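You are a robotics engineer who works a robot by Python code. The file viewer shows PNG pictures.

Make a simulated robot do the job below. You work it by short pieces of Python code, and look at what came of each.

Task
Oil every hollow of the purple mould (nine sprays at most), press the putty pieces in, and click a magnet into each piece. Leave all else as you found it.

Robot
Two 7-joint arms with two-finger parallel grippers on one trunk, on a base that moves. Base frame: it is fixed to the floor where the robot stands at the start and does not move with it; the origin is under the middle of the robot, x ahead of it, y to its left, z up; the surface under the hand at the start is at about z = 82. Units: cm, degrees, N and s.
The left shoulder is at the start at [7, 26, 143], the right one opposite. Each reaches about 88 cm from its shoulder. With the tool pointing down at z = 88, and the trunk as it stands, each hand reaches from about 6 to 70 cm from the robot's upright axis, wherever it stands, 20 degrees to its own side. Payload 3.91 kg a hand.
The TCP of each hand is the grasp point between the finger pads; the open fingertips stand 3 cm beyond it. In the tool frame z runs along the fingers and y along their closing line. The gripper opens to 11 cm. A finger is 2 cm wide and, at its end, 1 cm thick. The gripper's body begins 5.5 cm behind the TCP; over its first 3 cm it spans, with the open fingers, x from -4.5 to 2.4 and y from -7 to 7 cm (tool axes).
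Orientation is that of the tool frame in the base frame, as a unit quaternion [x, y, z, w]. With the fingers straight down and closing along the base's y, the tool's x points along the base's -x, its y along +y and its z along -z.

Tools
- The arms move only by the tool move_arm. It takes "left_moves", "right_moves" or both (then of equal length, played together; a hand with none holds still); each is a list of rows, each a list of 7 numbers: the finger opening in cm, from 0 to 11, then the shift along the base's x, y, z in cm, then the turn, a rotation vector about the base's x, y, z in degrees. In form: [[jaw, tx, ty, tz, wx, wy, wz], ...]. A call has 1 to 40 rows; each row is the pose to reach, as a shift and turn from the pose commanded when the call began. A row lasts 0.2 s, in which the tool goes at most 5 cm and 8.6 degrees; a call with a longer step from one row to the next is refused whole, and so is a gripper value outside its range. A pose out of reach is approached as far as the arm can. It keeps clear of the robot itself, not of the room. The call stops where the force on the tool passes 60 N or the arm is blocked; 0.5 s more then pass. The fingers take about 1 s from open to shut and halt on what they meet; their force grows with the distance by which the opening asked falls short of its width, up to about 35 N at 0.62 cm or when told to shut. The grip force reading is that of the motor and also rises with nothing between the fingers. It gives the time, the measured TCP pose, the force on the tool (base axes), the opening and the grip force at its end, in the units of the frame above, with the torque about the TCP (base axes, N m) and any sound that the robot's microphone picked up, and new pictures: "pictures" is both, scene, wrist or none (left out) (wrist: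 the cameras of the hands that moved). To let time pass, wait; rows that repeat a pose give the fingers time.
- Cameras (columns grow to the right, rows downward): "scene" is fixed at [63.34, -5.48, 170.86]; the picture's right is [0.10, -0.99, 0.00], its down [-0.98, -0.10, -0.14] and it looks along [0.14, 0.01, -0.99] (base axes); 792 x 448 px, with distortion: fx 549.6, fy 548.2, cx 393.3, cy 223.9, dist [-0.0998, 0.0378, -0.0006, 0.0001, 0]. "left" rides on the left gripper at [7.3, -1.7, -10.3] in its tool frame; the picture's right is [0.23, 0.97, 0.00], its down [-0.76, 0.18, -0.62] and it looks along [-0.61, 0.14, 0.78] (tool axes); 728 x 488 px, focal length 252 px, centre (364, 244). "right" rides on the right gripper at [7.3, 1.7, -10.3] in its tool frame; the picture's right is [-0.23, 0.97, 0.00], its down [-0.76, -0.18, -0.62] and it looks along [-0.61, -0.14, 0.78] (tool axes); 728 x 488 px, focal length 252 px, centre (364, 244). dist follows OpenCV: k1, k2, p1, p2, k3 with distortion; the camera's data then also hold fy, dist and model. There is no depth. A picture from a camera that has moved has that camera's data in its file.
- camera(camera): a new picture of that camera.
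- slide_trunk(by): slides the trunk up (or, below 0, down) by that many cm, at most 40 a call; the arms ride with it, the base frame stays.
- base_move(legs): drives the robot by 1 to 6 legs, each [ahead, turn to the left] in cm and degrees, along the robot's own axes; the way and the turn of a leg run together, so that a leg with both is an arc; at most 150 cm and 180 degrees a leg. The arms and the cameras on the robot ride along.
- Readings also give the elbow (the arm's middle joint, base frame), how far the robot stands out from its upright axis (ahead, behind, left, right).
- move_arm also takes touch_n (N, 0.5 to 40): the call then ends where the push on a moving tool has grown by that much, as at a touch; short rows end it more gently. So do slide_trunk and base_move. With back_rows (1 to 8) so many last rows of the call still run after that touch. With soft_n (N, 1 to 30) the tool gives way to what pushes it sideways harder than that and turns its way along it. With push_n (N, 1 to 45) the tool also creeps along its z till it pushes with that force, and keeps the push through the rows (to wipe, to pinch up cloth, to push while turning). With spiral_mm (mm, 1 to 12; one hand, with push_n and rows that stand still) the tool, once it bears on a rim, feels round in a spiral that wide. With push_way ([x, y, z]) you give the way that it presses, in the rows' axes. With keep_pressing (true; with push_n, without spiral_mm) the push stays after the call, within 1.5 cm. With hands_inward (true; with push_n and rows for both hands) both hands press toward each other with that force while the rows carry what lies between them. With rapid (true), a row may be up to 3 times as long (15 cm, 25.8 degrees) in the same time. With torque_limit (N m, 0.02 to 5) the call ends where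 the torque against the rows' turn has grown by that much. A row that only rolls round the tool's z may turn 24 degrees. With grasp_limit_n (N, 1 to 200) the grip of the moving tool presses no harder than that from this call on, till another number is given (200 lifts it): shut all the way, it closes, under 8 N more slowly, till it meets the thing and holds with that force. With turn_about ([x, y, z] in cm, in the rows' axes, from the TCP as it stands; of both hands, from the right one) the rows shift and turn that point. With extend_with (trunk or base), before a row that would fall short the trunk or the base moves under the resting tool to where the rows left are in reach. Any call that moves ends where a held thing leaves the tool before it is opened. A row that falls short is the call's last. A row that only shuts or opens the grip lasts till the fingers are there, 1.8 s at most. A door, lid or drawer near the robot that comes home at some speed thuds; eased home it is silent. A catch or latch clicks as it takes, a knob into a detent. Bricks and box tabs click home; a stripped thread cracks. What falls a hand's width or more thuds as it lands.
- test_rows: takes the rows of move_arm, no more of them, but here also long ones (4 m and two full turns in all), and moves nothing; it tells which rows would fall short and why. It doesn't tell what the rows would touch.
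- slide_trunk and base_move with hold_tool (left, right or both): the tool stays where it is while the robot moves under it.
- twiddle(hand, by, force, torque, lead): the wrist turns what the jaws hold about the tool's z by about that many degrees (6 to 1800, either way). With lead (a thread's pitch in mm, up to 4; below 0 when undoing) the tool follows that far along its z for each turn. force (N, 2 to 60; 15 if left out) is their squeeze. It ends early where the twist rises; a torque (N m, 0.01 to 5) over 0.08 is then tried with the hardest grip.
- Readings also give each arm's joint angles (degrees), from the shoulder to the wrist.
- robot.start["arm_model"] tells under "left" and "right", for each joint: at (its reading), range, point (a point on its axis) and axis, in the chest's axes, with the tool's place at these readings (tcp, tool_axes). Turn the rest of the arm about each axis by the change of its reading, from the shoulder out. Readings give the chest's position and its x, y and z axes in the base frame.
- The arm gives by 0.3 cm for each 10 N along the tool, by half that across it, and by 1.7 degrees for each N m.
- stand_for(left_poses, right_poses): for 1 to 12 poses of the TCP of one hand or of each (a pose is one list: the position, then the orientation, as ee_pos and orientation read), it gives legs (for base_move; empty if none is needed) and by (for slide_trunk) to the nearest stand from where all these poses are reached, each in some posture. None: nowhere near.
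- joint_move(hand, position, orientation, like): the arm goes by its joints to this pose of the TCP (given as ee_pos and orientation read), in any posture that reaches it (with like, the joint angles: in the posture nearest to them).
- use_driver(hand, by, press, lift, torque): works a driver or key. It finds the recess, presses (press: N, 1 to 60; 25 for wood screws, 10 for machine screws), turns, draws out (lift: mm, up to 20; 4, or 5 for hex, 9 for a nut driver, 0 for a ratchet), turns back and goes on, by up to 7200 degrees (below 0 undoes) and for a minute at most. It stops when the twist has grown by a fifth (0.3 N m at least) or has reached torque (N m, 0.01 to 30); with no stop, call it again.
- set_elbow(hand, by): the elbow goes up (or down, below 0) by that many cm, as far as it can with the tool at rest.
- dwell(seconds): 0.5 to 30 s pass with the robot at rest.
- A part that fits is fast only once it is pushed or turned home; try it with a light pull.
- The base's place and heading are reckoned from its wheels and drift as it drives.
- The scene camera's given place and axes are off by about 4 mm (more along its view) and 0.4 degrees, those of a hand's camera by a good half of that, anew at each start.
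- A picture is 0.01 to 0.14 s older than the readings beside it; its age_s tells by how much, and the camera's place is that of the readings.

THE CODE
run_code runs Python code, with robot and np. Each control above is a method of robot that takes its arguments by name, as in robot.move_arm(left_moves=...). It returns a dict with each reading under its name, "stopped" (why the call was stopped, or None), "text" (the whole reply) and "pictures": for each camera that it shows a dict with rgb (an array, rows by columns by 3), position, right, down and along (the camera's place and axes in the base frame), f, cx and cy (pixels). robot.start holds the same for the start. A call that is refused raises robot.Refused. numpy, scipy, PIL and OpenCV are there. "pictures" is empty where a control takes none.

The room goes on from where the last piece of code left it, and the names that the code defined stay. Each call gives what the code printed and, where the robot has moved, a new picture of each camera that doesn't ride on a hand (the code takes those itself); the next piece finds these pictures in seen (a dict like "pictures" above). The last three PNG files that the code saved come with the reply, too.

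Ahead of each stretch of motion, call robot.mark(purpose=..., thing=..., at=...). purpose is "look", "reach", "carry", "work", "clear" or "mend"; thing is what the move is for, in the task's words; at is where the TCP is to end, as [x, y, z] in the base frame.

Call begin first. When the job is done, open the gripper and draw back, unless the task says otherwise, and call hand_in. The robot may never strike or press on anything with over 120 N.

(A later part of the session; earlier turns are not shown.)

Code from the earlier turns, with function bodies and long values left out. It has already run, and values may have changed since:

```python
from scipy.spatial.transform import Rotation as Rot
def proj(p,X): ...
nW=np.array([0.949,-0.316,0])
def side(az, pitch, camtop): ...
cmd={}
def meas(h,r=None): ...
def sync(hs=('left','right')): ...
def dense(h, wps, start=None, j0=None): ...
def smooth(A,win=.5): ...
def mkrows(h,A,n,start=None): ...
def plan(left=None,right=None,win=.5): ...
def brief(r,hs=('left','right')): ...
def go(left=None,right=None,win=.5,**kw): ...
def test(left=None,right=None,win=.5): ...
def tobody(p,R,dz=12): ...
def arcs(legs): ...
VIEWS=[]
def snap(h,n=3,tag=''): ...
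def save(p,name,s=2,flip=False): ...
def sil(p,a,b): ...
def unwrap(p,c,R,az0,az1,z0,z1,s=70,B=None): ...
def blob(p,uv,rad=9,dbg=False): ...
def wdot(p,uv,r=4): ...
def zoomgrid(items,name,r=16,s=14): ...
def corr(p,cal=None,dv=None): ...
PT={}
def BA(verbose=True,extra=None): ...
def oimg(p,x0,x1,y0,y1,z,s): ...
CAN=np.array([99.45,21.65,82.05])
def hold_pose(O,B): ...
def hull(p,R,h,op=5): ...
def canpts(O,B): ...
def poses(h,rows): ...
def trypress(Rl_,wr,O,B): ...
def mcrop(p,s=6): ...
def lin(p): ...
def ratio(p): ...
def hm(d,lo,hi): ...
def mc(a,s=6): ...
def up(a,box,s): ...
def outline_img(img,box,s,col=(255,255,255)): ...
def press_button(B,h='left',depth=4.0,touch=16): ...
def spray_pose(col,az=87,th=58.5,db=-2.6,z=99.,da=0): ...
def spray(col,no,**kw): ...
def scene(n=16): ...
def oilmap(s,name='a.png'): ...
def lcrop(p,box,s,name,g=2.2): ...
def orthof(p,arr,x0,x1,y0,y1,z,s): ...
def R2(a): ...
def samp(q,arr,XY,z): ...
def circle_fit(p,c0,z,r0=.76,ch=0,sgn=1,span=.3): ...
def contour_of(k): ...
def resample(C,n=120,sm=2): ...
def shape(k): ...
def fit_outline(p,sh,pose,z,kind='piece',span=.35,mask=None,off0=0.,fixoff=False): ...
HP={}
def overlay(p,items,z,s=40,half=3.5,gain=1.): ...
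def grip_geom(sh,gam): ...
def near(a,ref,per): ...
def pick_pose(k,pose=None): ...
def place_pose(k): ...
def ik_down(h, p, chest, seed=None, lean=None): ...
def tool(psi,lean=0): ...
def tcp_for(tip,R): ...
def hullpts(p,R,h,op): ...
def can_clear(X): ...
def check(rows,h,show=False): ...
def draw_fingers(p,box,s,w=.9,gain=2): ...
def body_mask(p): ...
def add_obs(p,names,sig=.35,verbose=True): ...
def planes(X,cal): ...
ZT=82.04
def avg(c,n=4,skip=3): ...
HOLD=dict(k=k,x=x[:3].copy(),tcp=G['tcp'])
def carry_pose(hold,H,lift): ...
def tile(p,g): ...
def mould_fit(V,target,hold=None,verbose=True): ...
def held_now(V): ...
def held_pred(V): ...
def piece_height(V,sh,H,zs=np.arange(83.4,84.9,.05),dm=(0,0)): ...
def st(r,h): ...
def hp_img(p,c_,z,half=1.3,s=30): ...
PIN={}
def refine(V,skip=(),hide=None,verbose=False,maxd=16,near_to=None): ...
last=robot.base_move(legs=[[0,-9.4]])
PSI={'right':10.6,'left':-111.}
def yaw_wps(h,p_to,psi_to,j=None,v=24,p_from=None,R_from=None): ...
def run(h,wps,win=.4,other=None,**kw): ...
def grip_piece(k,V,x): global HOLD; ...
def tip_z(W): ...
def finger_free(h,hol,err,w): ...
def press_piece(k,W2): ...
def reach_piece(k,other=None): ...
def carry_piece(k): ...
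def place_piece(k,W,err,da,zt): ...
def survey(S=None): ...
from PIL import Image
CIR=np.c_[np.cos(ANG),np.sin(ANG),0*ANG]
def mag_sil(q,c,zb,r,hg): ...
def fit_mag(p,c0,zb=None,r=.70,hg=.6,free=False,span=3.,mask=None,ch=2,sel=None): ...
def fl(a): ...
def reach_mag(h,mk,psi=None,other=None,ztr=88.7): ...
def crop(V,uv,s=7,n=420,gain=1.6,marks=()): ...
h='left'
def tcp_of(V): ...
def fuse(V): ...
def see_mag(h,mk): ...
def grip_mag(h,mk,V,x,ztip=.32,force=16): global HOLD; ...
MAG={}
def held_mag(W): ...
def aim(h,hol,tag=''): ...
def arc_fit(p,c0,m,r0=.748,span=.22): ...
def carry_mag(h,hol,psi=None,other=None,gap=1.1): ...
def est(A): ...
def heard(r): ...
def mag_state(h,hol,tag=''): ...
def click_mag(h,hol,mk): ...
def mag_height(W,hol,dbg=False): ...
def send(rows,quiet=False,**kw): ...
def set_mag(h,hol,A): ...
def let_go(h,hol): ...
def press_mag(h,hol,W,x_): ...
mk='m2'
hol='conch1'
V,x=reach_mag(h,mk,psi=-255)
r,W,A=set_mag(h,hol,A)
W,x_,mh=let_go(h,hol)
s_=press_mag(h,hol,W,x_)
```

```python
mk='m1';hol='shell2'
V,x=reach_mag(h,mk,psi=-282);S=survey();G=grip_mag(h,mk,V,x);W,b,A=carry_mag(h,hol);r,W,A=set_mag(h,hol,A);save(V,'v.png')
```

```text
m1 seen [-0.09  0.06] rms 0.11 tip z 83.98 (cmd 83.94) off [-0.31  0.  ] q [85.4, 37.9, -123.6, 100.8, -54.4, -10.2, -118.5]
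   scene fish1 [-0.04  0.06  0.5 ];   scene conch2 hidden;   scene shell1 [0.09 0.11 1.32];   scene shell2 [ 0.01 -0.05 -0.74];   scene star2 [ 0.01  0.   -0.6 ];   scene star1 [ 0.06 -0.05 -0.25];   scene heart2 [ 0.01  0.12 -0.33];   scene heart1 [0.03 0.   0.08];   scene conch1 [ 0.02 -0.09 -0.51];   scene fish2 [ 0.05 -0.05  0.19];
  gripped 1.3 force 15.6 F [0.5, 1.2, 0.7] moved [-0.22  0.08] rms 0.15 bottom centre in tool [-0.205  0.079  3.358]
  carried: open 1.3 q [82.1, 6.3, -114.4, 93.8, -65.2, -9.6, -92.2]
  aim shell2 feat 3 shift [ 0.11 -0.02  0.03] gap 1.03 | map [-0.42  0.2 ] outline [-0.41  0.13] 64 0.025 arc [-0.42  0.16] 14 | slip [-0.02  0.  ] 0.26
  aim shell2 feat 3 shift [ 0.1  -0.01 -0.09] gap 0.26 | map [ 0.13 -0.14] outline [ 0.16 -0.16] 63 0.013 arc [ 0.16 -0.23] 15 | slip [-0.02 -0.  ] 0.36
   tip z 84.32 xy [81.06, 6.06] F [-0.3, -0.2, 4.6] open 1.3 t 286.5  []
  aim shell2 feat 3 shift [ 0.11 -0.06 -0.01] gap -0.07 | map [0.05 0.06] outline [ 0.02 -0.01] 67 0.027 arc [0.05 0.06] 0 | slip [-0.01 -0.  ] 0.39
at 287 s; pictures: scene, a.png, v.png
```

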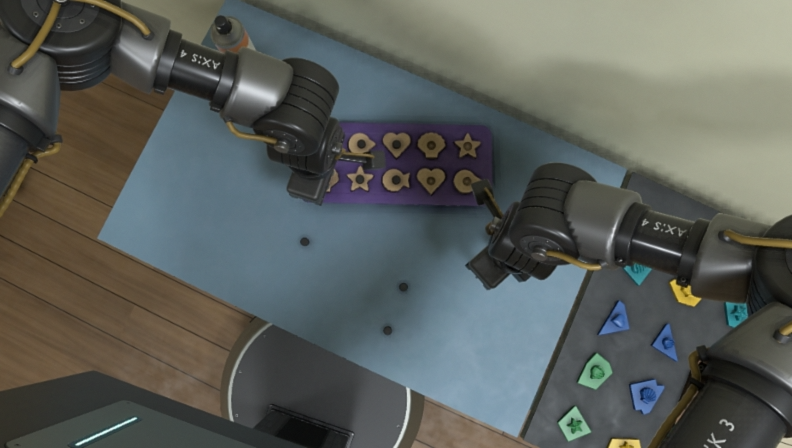

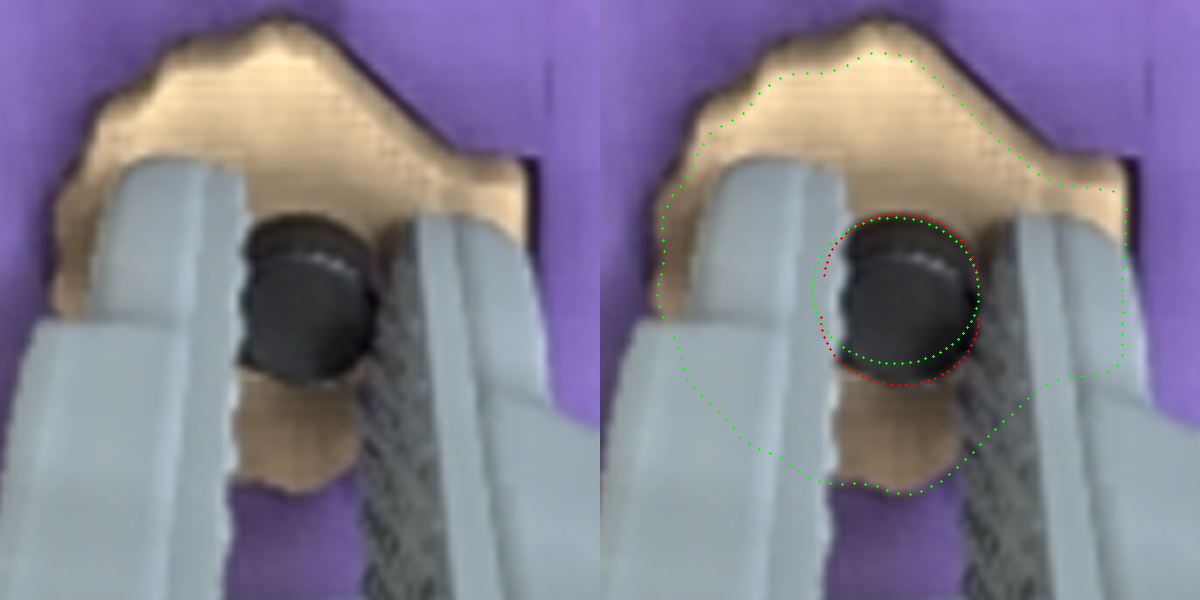

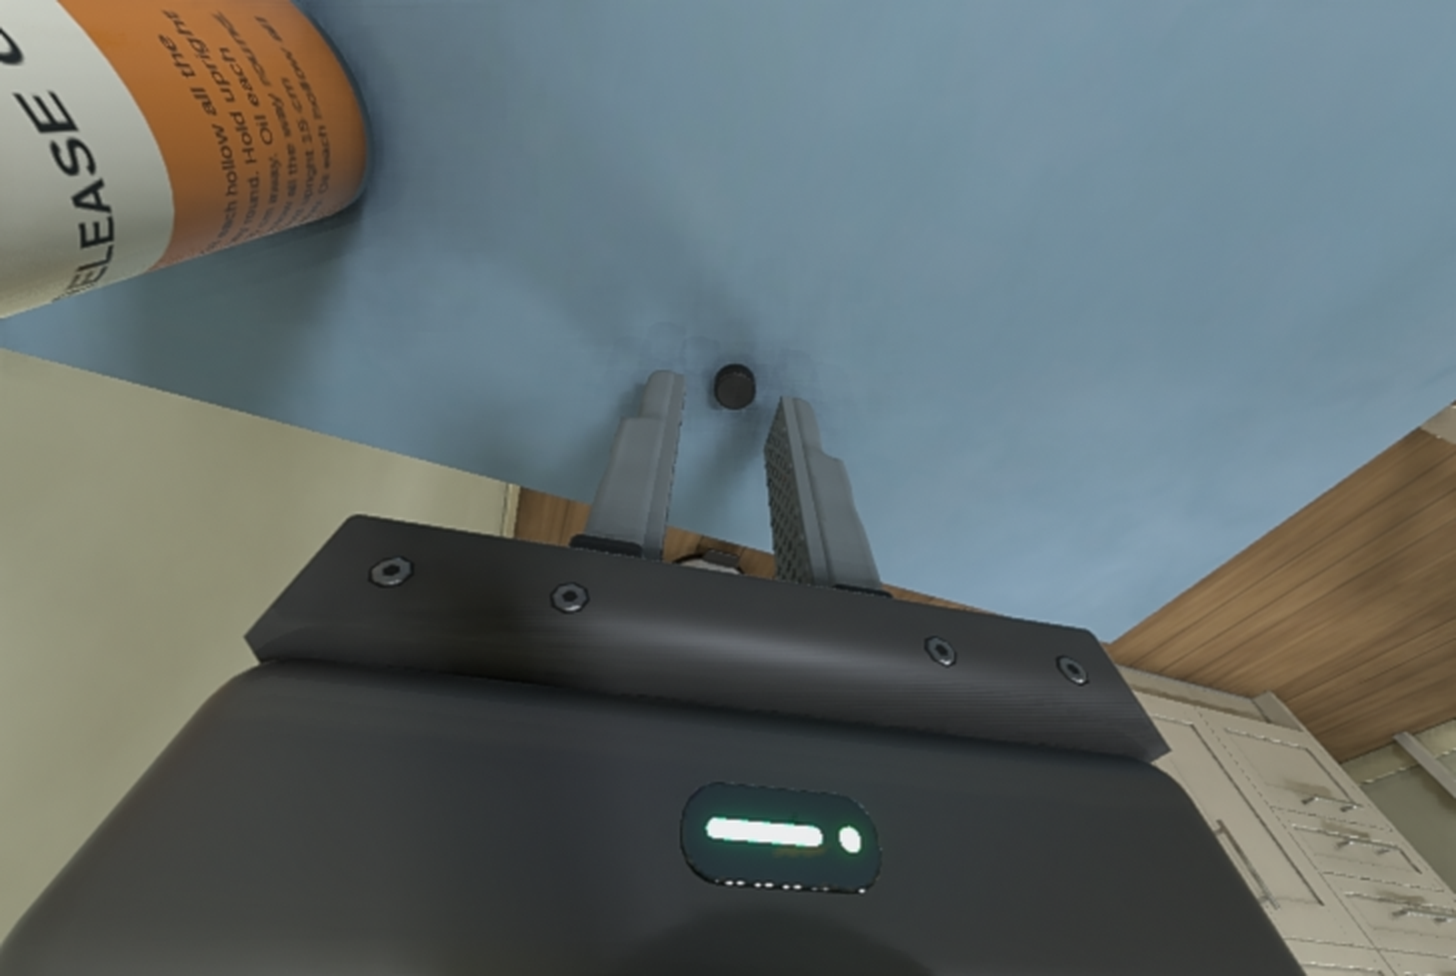

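```python
r=send({h+'_moves':[[0,0,0,-.08,0,0,0],[0,0,0,-.15,0,0,0]]},quiet=True);st(r,h);print(r[h+'_moment'])
W,b,A=aim(h,hol);Image.fromarray(W['img']).save('a.png')
```

```text
tip z 84.21 xy [81.01, 6.1] F [2.3, 1.2, 2.0] open 1.3 t 287.2  []
[0.03, -0.05, 0.03]
  aim shell2 feat 3 shift [ 0.1  -0.06 -0.1 ] gap -0.33 | map [0.02 0.02] outline [-0.02 -0.09] 66 0.023 arc [0.02 0.02] 0 | slip [-0.02  0.07] 0.35
at 287 s; pictures: scene, a.png
```

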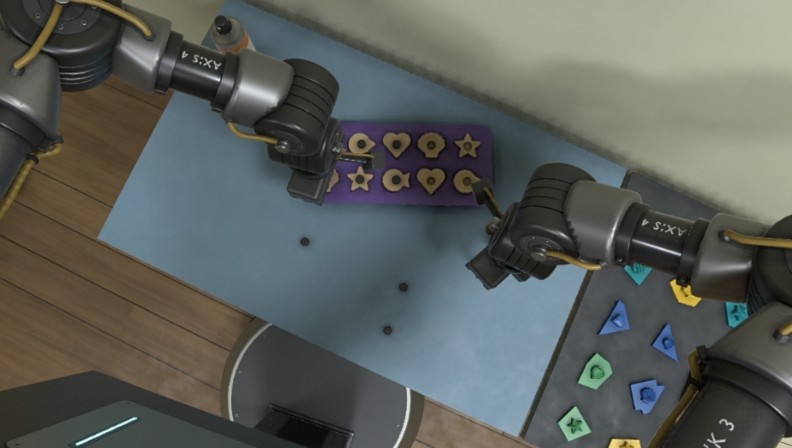

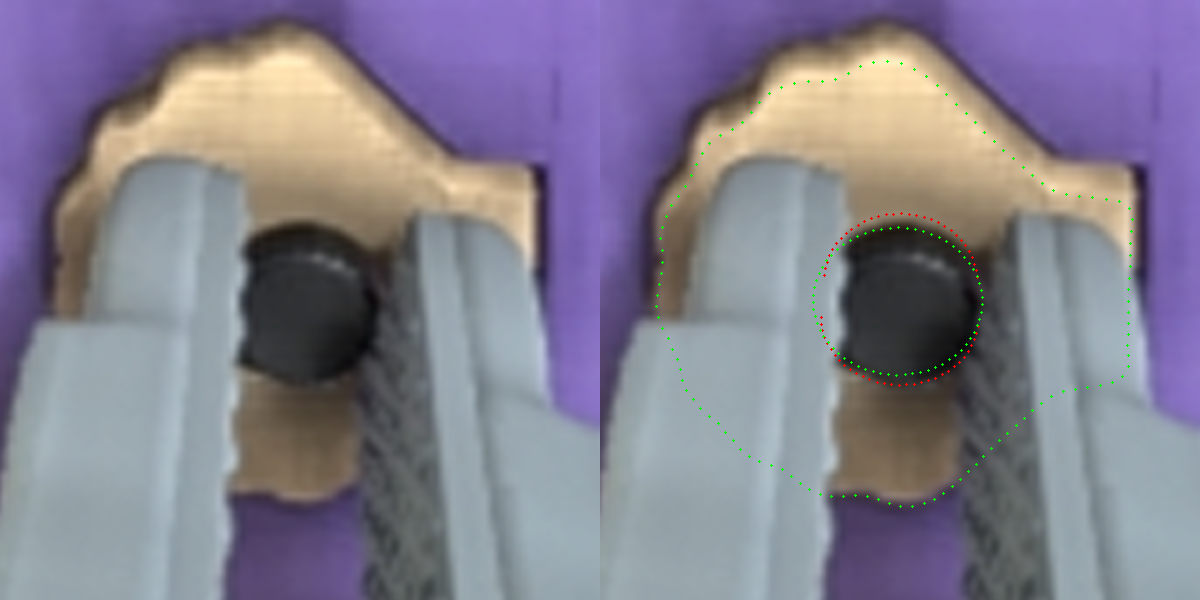

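```python
W,x_,mh=let_go(h,hol)
assert abs(mh[1])<.1 and .15<mh[0]<.55
s_=press_mag(h,hol,W,x_)
if s_==['heard: snap']: MAG[hol]=mk
print(MAG)
for ps in(-300,-310,-320):
  for ln in(0,5):
    R_=tool(ps,ln);pe=tcp_for(np.r_[PT['m0'][:2],ZT+.35],R_);p0=cmd[h][0];pf=np.r_[p0[:2],88.7]
    wps=[dict(p=pf,v=12),dict(p=pe+[0,0,3],R=R_,j=2.8,v=20),dict(p=pe,v=8),dict(p=pe+[0,0,3.6],v=12),dict(p=tcp_for(np.r_[HP['fish1'][:2],86],R_),v=20),dict(p=tcp_for(np.r_[HP['fish1'][:2],84],R_),v=8)]
    rows=plan(left=wps,win=.4);c_=check(rows,h)
    print(ps,ln,'can %.1f wall %.1f'%(c_[:,0].min(),c_[:,1].max()),R_[:,2].round(2),robot.test_rows(**rows)['text'][:160])
```

```text
piece [-0.05 -0.09 -2.97] 62 0.02
  let go: tip z 84.80 magnet height/side/rms [0.53, -0.02, 0.12]
   >> 290.3 heard: snap
   tip z 84.43 xy [80.82, 6.22] F [-2.1, 2.5, 18.5] open 0.0 t 290.3  ['heard: snap']
{'fish2': 'm3', 'heart1': 'm5', 'star2': 'm6', 'conch1': 'm2', 'shell2': 'm1'}
-300 0 can 1.0 wall 88.9 [ 0.  0. -1.] every row is in reach
-300 5 can 1.7 wall 88.8 [ 0.04  0.08 -1.  ] every row is in reach
-310 0 can 1.3 wall 89.0 [ 0.  0. -1.] every row is in reach
-310 5 can 2.0 wall 88.8 [ 0.06  0.07 -1.  ] every row is in reach
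-320 0 can 1.4 wall 89.0 [ 0.  0. -1.] every row is in reach
-320 5 can 2.2 wall 88.6 [ 0.07  0.06 -1.  ] every row is in reach
at 290 s; pictures: scene, b.png
```

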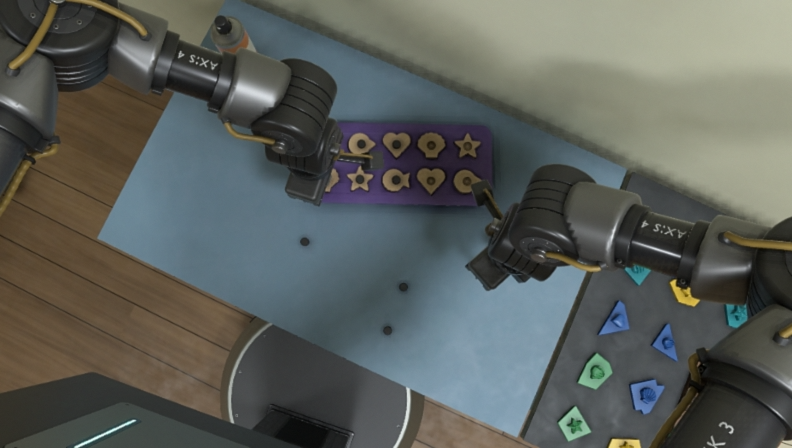

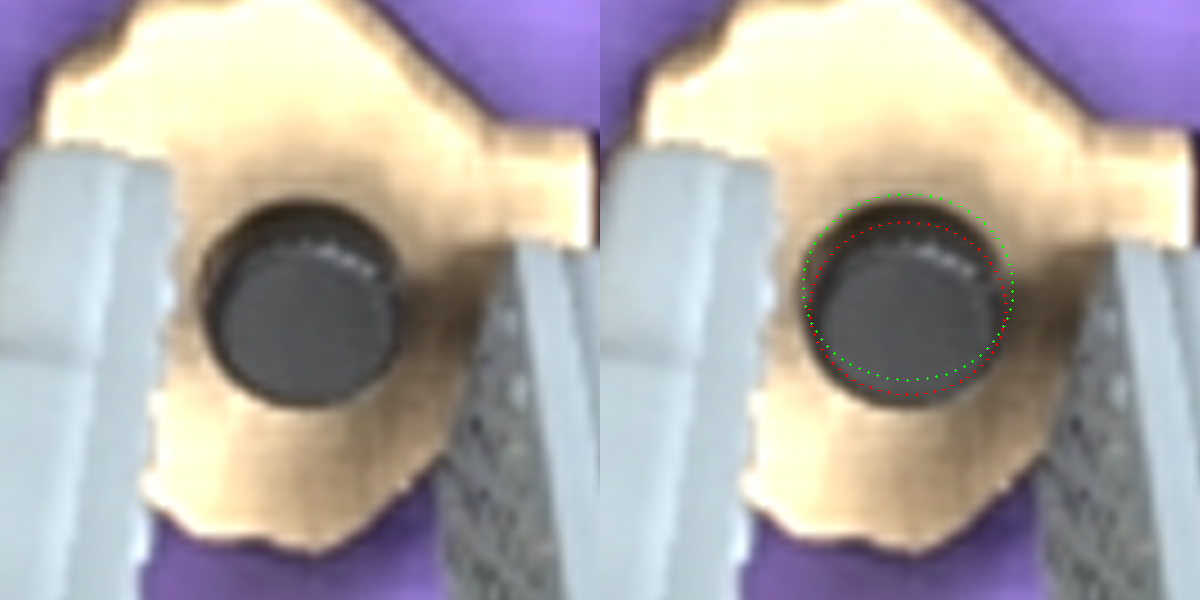

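```python
LEAN=0
def tool(psi,lean=None): return side(psi,90-(LEAN if lean is None else lean),False)
LEAN=5;mk='m0';hol='fish1';ps=-316
R_=tool(ps);pe=tcp_for(np.r_[PT[mk][:2],ZT+1.9],R_)-np.r_[R_[:2,2]/np.linalg.norm(R_[:2,2])*.3,0];p0=cmd[h][0];pf=np.r_[p0[:2],88.7]
mid=np.r_[pf[:2]*.35+pe[:2]*.65,88.5]
robot.mark(purpose='reach',thing='magnet',at=fl(pe-[0,0,1.55]))
r=run(h,[dict(p=pf,v=12),dict(p=mid,R=R_,j=2.8,v=18,w=41),dict(p=pe+[0,0,1.0],v=10),dict(p=pe,v=6)],grasp_limit_n=200);PSI[h]=ps
V,x=see_mag(h,mk);S=survey();print(r[h+'_wrist_force']);save(V,'v.png')
```

```text
m0 seen [-0.06  0.18] rms 0.1 tip z 84.00 (cmd 83.93) off [0.19 0.28] q [86.7, 15.0, -126.3, 84.1, -55.5, -3.6, -142.8]
   scene fish1 [-0.04  0.06  0.52];   scene conch2 hidden;   scene shell1 [0.09 0.11 1.29];   scene shell2 [ 0.03 -0.1  -1.36];   scene star2 [ 0.    0.   -0.49];   scene star1 [ 0.06 -0.05 -0.14];   scene heart2 hidden;   scene heart1 [0.03 0.01 0.1 ];   scene conch1 [ 0.02 -0.09 -0.4 ];   scene fish2 [ 0.04 -0.05  0.19];
[0.2, 0.3, 0.2]
at 293 s; pictures: scene, v.png
```

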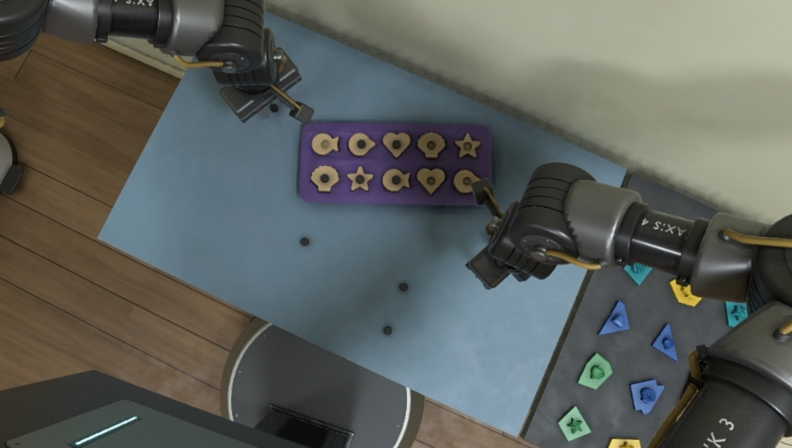

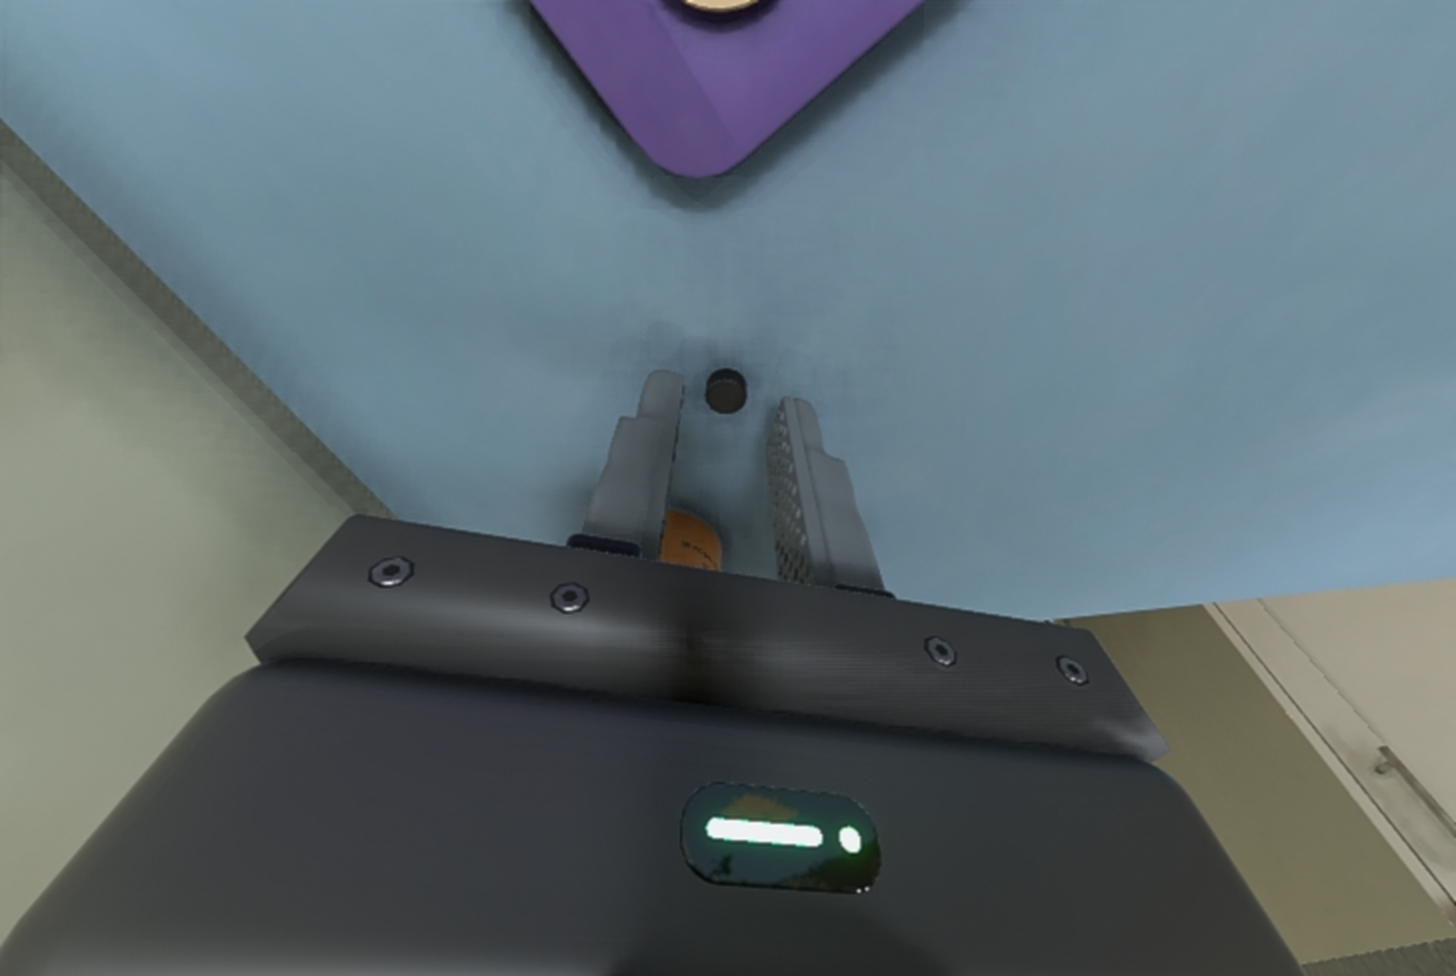

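```python
q=corr(V);U=proj(q,np.r_[CAN[:2],ZT]+CIR*2.5);Image.fromarray(crop(V,U.mean(0),7,500,1.6,marks=[(U,(0,255,0))])).save('can.png')
x2=x.copy();x2[:2]-=np.array([np.cos(np.radians(ps)),np.sin(np.radians(ps))])*.12
G=grip_mag(h,mk,V,x2,ztip=.36);W,b,A=carry_mag(h,hol);Image.fromarray(W['img']).save('a.png')
```

```text
gripped 1.3 force 14.7 F [0.0, 0.5, 0.2] moved [ 0.01 -0.07] rms 0.14 bottom centre in tool [-0.096  0.07   3.487]
  carried: open 1.3 q [86.1, 2.9, -121.7, 84.7, -61.5, -4.2, -130.6]
  aim fish1 feat 3 shift [ 0.09 -0.05 -0.02] gap 0.90 | map [-0.21  0.22] outline [-0.22  0.22] 67 0.01 arc [-0.24  0.19] 21 | slip [-0.01  0.  ] 0.15
at 297 s; pictures: scene, can.png, a.png
```

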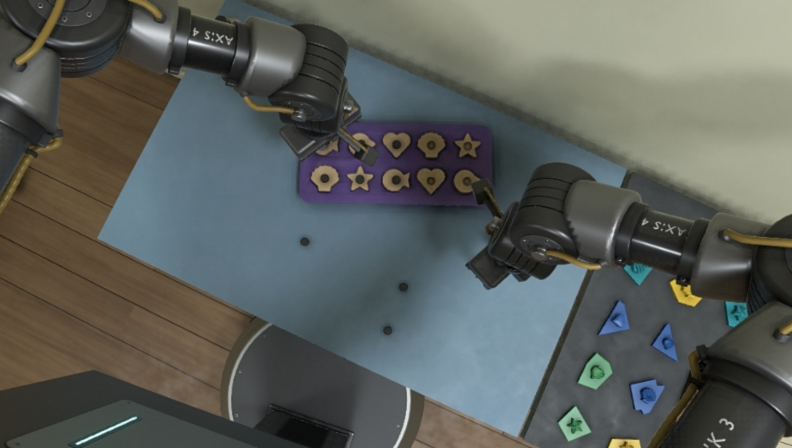

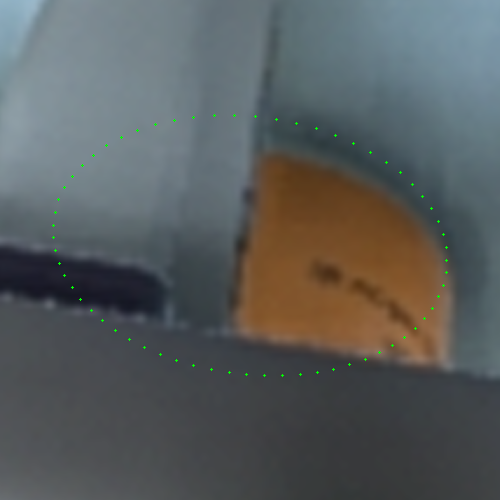

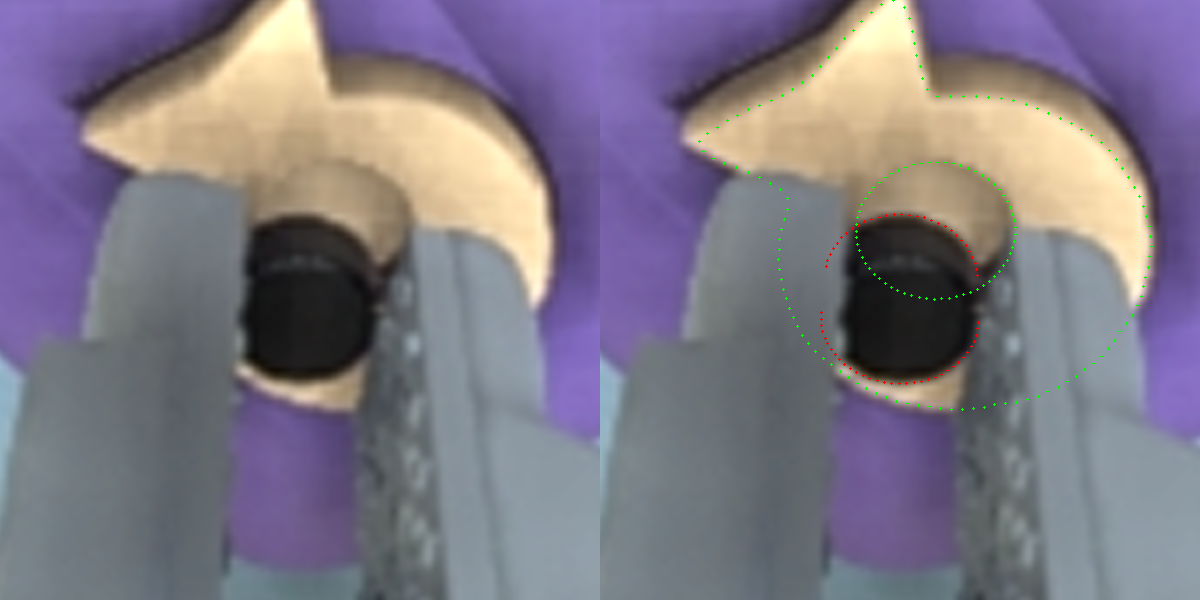

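```python
def set_mag(h,hol,A,gain=.72):
    e_=est(A)*gain;dz=A['gap']-.3;assert np.linalg.norm(e_)<.6 and .5<A['gap']<1.6
    r=send({h+'_moves':[[0,*fl(e_*a),float(-dz*s),0,0,0] for a,s in((.7,.35),(1,.75),(1,1))]},quiet=True);assert abs(r[h+'_wrist_force'][2])<3.5
    W,b,A=aim(h,hol);e_=est(A)*.85;g_=A['gap'];assert np.linalg.norm(e_)<.3 and 0<g_<.6
    r=send({h+'_moves':[[0,*fl(e_),float(-d),0,0,0] for d in(.02,g_*.7,g_+.14,g_+.35)]},quiet=True);st(r,h)
    W,b,A=aim(h,hol);Image.fromarray(W['img']).save('a.png')
    return r,W,A
r,W,A=set_mag(h,hol,A)
```

```text
aim fish1 feat 3 shift [ 0.06 -0.07 -0.09] gap 0.28 | map [0.08 0.03] outline [0.07 0.04] 62 0.013 arc [0.08 0.03] 0 | slip [-0.02  0.01] 0.2
   tip z 84.22 xy [86.67, 6.71] F [1.3, -0.9, 2.9] open 1.3 t 299.3  []
  aim fish1 feat 3 shift [ 0.05 -0.17 -0.03] gap -0.29 | map [ 0.01 -0.08] outline [-0.02 -0.07] 67 0.015 arc [ 0.01 -0.08] 0 | slip [-0.01  0.04] 0.53
at 299 s; pictures: scene, a.png
```

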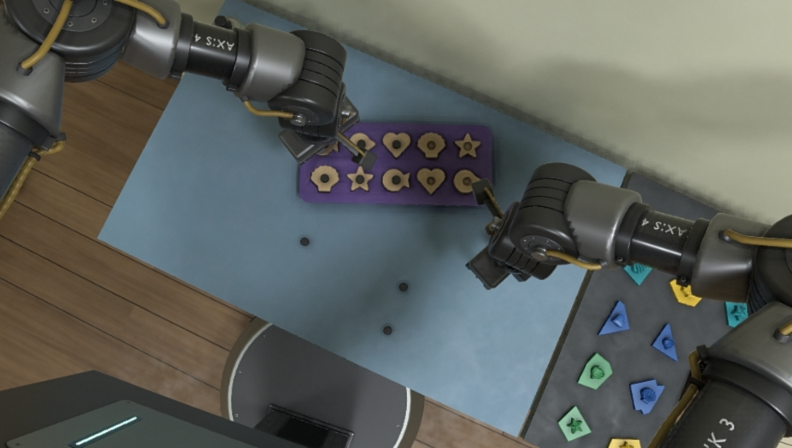

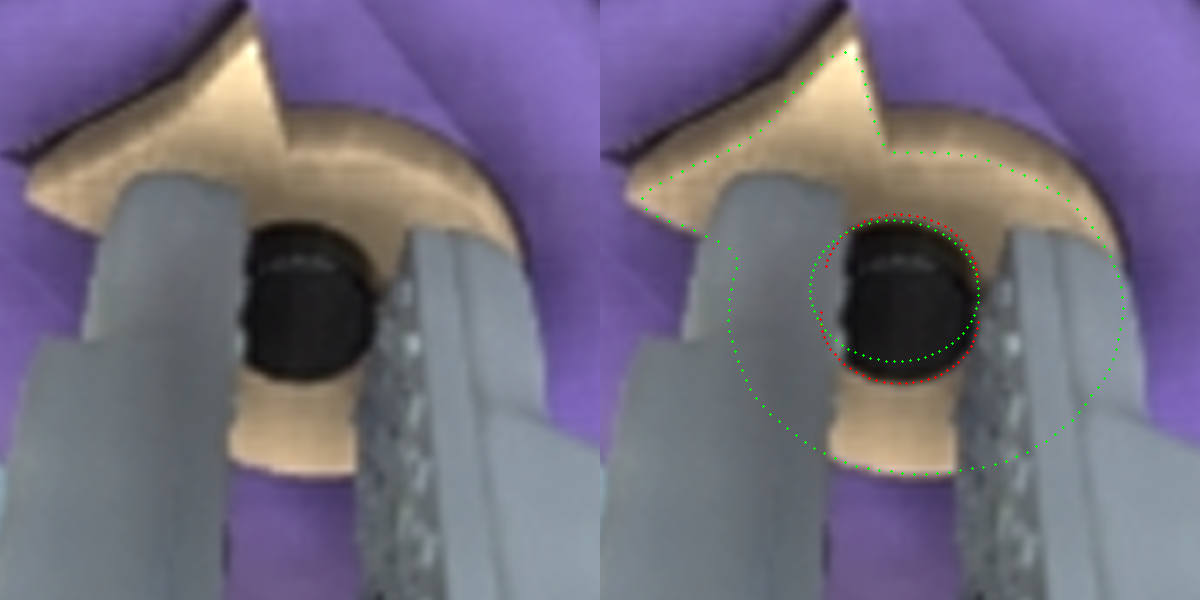

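```python
R0=cmd[h][1];LEAN=0;R1=tool(PSI[h]);rv=np.degrees(Rot.from_matrix(R1@R0.T).as_rotvec());dp=3*(R0[:,2]-R1[:,2])
r=send({h+'_moves':[[2.1,0,0,0,0,0,0],[2.1,*fl(dp*.3+[0,0,.5]),*fl(rv*.3)],[2.1,*fl(dp+[0,0,.95]),*fl(rv)]]},quiet=True,grasp_limit_n=200);assert not r['stopped']
W,x_,im=mag_state(h,hol);Image.fromarray(im).save('b.png');mh=mag_height(W,hol);print(mh,tcp_of(W)[0])
assert abs(mh[1])<.1 and .15<mh[0]<.56
s_=press_mag(h,hol,W,x_)
if s_==['heard: snap']: MAG[hol]=mk
print(MAG)
```

```text
>> 300.8 heard: snap
  piece [ 0.01  0.05 -0.99] 71 0.01
(np.float64(0.33), -0.02, np.float64(0.12), np.float64(0.53), 71) [86.9966582   6.77533603 88.21821231]
   tip z 84.50 xy [86.9, 6.84] F [-1.4, 1.1, 19.7] open 0.03 t 302.6  []
{'fish2': 'm3', 'heart1': 'm5', 'star2': 'm6', 'conch1': 'm2', 'shell2': 'm1'}
at 303 s; pictures: scene, b.png
```

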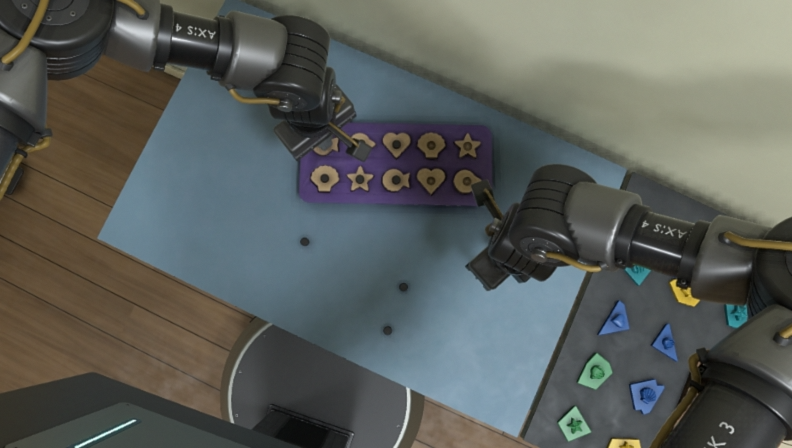

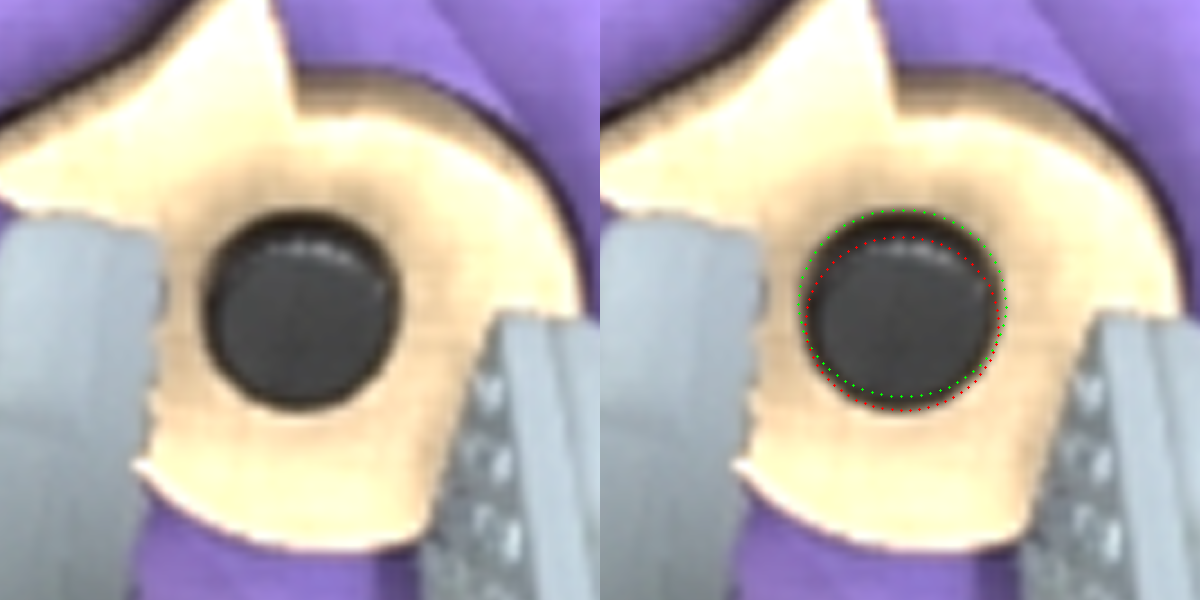

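```python
MAG[hol]=mk
p0=cmd['left'][0];pl=np.array([72,35,101.])
wl=[dict(p=np.r_[p0[:2],90.],v=12)]+yaw_wps('left',pl,-285,j=6,v=22,p_from=np.r_[p0[:2],90.])
h='right';mk='m9';hol='star1'
robot.mark(purpose='reach',thing='magnet',at=fl(np.r_[PT[mk][:2],ZT+3.33]))
r=run('left',wl,other=dict(right=[dict(p=np.r_[PT[mk][:2],ZT+4.9],R=tool(PSI['right']),j=2.8,v=4)]),grasp_limit_n=200);PSI['left']=-285
V,x=see_mag(h,mk);S=survey();print(PIN.keys())
```

```text
Traceback (most recent call last):
  File "code108", line 6, in <module>
    r=run('left',wl,other=dict(right=[dict(p=np.r_[PT[mk][:2],ZT+4.9],R=tool(PSI['right']),j=2.8,v=4)]),grasp_limit_n=200);PSI['left']=-285
  File "code58", line 18, in run
    t=robot.test_rows(**rows)['text'];assert 'every row' in t,t
                                             ^^^^^^^^^^^^^^^^
AssertionError: left hand would fall short: row 11, 12 (row 11: joint 3, 4 at its end (1 is at the shoulder); short by 2.9 cm and 3.0 degrees; the last pose is in reach with the trunk moved by 5.0 cm; with extend_with the robot looks for a place from which the rows are in reach)
at 303 s; pictures: scene
```

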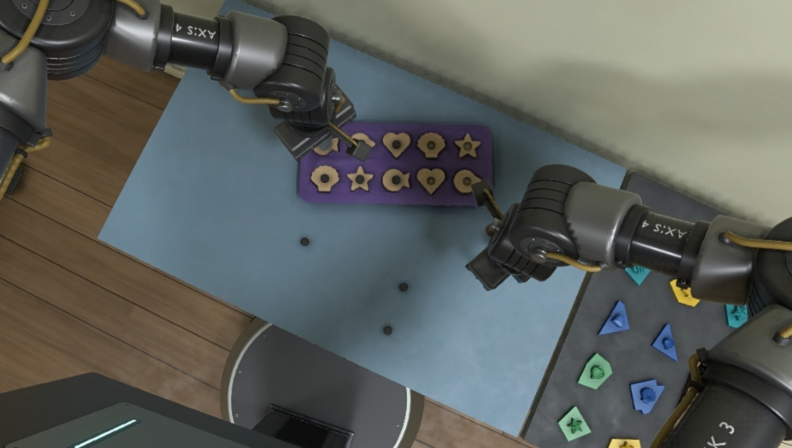

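```python
pl=np.array([78,36,96.])
wl=[dict(p=np.r_[p0[:2],90.],v=12)]+yaw_wps('left',pl,-285,j=6,v=22,p_from=np.r_[p0[:2],90.])
r=run('left',wl,other=dict(right=[dict(p=np.r_[PT[mk][:2],ZT+4.9],R=tool(PSI['right']),j=2.8,v=4)]),grasp_limit_n=200);PSI['left']=-285
V,x=see_mag(h,mk);S=survey();print(PIN.keys())
```

```text
m9 seen [-0.04  0.01] rms 0.1 tip z 83.78 (cmd 83.94) off [0.04 0.23] q [84.2, 29.0, -125.6, 111.5, -55.2, -18.2, -71.6]
   scene fish1 [-0.06  0.08  0.18];   scene conch2 hidden;   scene shell1 [0.08 0.1  1.12];   scene shell2 [ 0.04 -0.1  -1.35];   scene star2 [ 0.01  0.   -0.47];   scene star1 hidden;   scene heart2 [ 0.01  0.11 -0.27];   scene heart1 [0.03 0.   0.17];   scene conch1 [ 0.02 -0.09 -0.41];   scene fish2 [ 0.05 -0.06  0.15];
dict_keys(['fish1', 'conch2', 'shell1', 'shell2', 'star2', 'star1', 'heart2', 'heart1', 'conch1', 'fish2'])
at 305 s; pictures: scene
```

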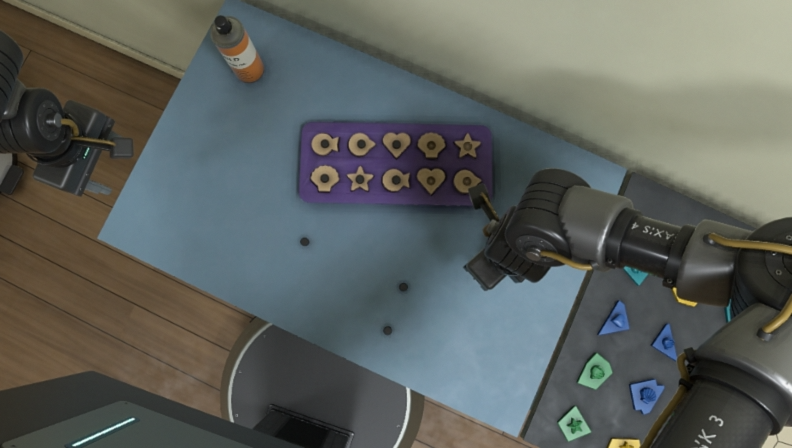

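```python
G=grip_mag(h,mk,V,x,ztip=.34);W,b,A=carry_mag(h,hol,psi=262);Image.fromarray(W['img']).save('a.png');save(W,'w.png')
```

```text
gripped 1.26 force 14.4 F [0.1, 0.5, 0.9] moved [-0.11  0.  ] rms 0.35 bottom centre in tool [-0.156 -0.104  3.434]
  carried: open 1.26 q [87.2, 8.0, -126.4, 70.9, -53.8, 8.6, -118.4]
  aim star1 feat 4 shift [ 0.16 -0.04 -0.14] gap 1.08 | map [-0.13  0.28] outline [-0.14  0.25] 58 0.01 arc [-0.13  0.26] 26 | slip [0.04 0.01] 0.22
at 310 s; pictures: scene, a.png, w.png
```

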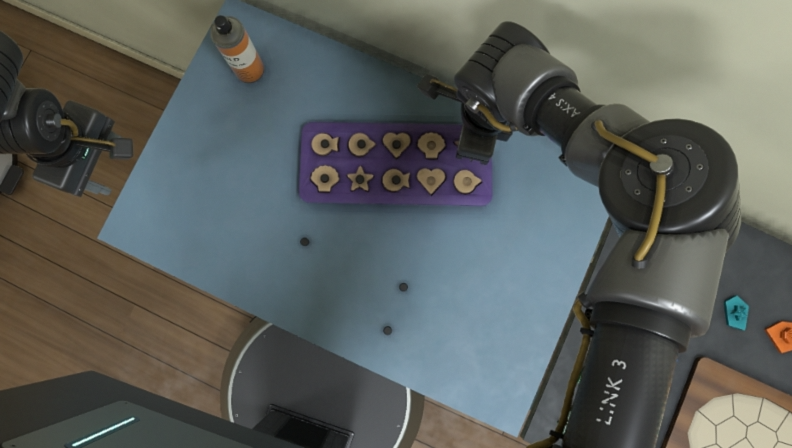

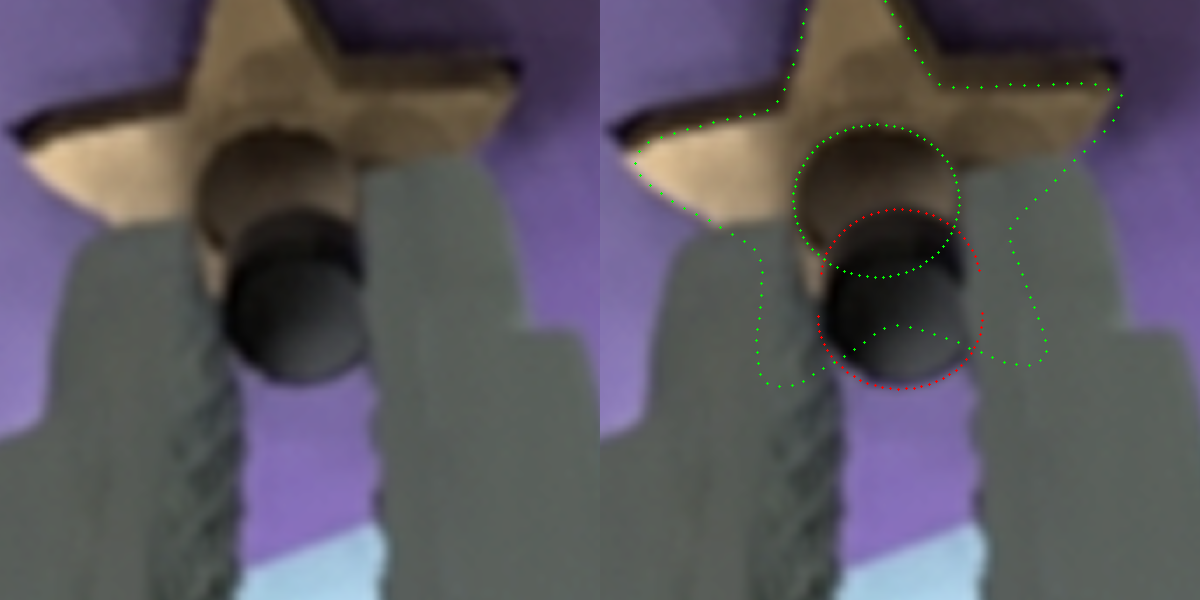

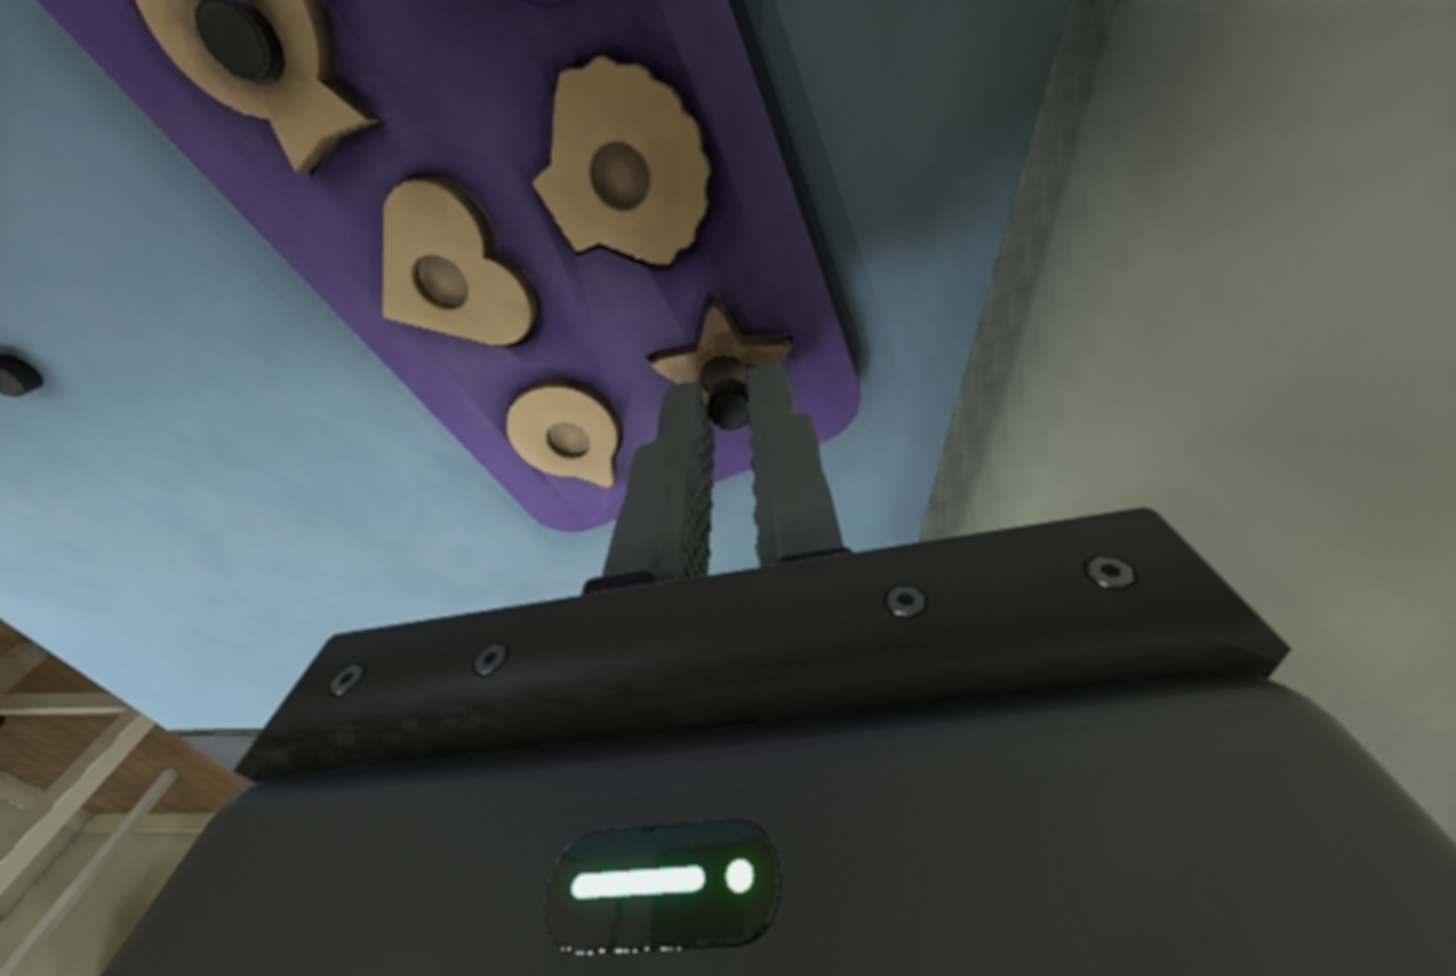

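```python
r,W,A=set_mag(h,hol,A,gain=.8)
```

```text
aim star1 feat 4 shift [ 0.09 -0.06 -0.11] gap 0.29 | map [0.08 0.04] outline [0.06 0.06] 47 0.009 arc [0.08 0.04] 0 | slip [0.02 0.02] 0.24
   tip z 84.14 xy [88.68, -16.36] F [-0.1, -1.8, 4.5] open 1.26 t 312.6  []
  aim star1 feat 4 shift [ 0.18 -0.06 -0.03] gap -0.35 | map [0.04 0.08] outline [0.04 0.13] 44 0.012 arc [0.04 0.08] 0 | slip [0.01 0.07] 0.31
at 313 s; pictures: scene, a.png
```

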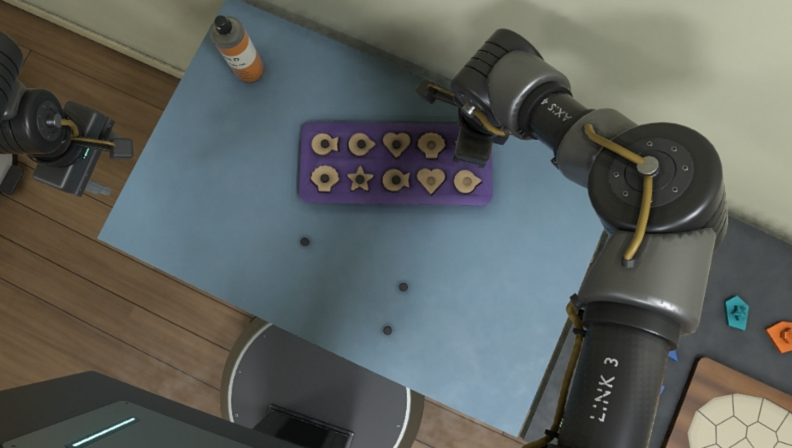

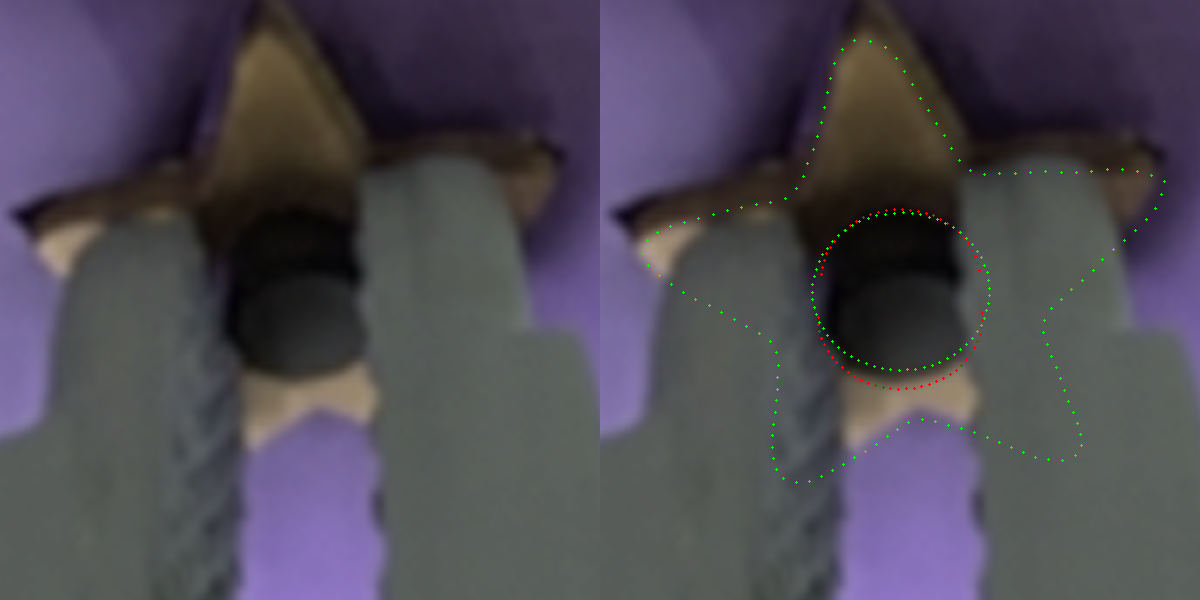

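```python
Vn=snap(h,12,'tilt');prev=[v for v in VIEWS if v['tag']=='aim star1']
def enh(V,uv,s=12,n=620):
    t=dict(V);t['rgb']=np.clip(255*(V['rgb'].astype(float)/120)**.55,0,255);return crop(t,uv,s,n,1.)
Image.fromarray(np.hstack([enh(prev[0],HOLD['uv']),enh(prev[1],HOLD['uv']),enh(Vn,HOLD['uv'])])).save('a.png')
print(last['right_wrist_force'],last['right_moment'])
```

```text
[-0.1, -1.8, 4.5] [-0.06, -0.01, -0.02]
at 313 s; pictures: a.png
```

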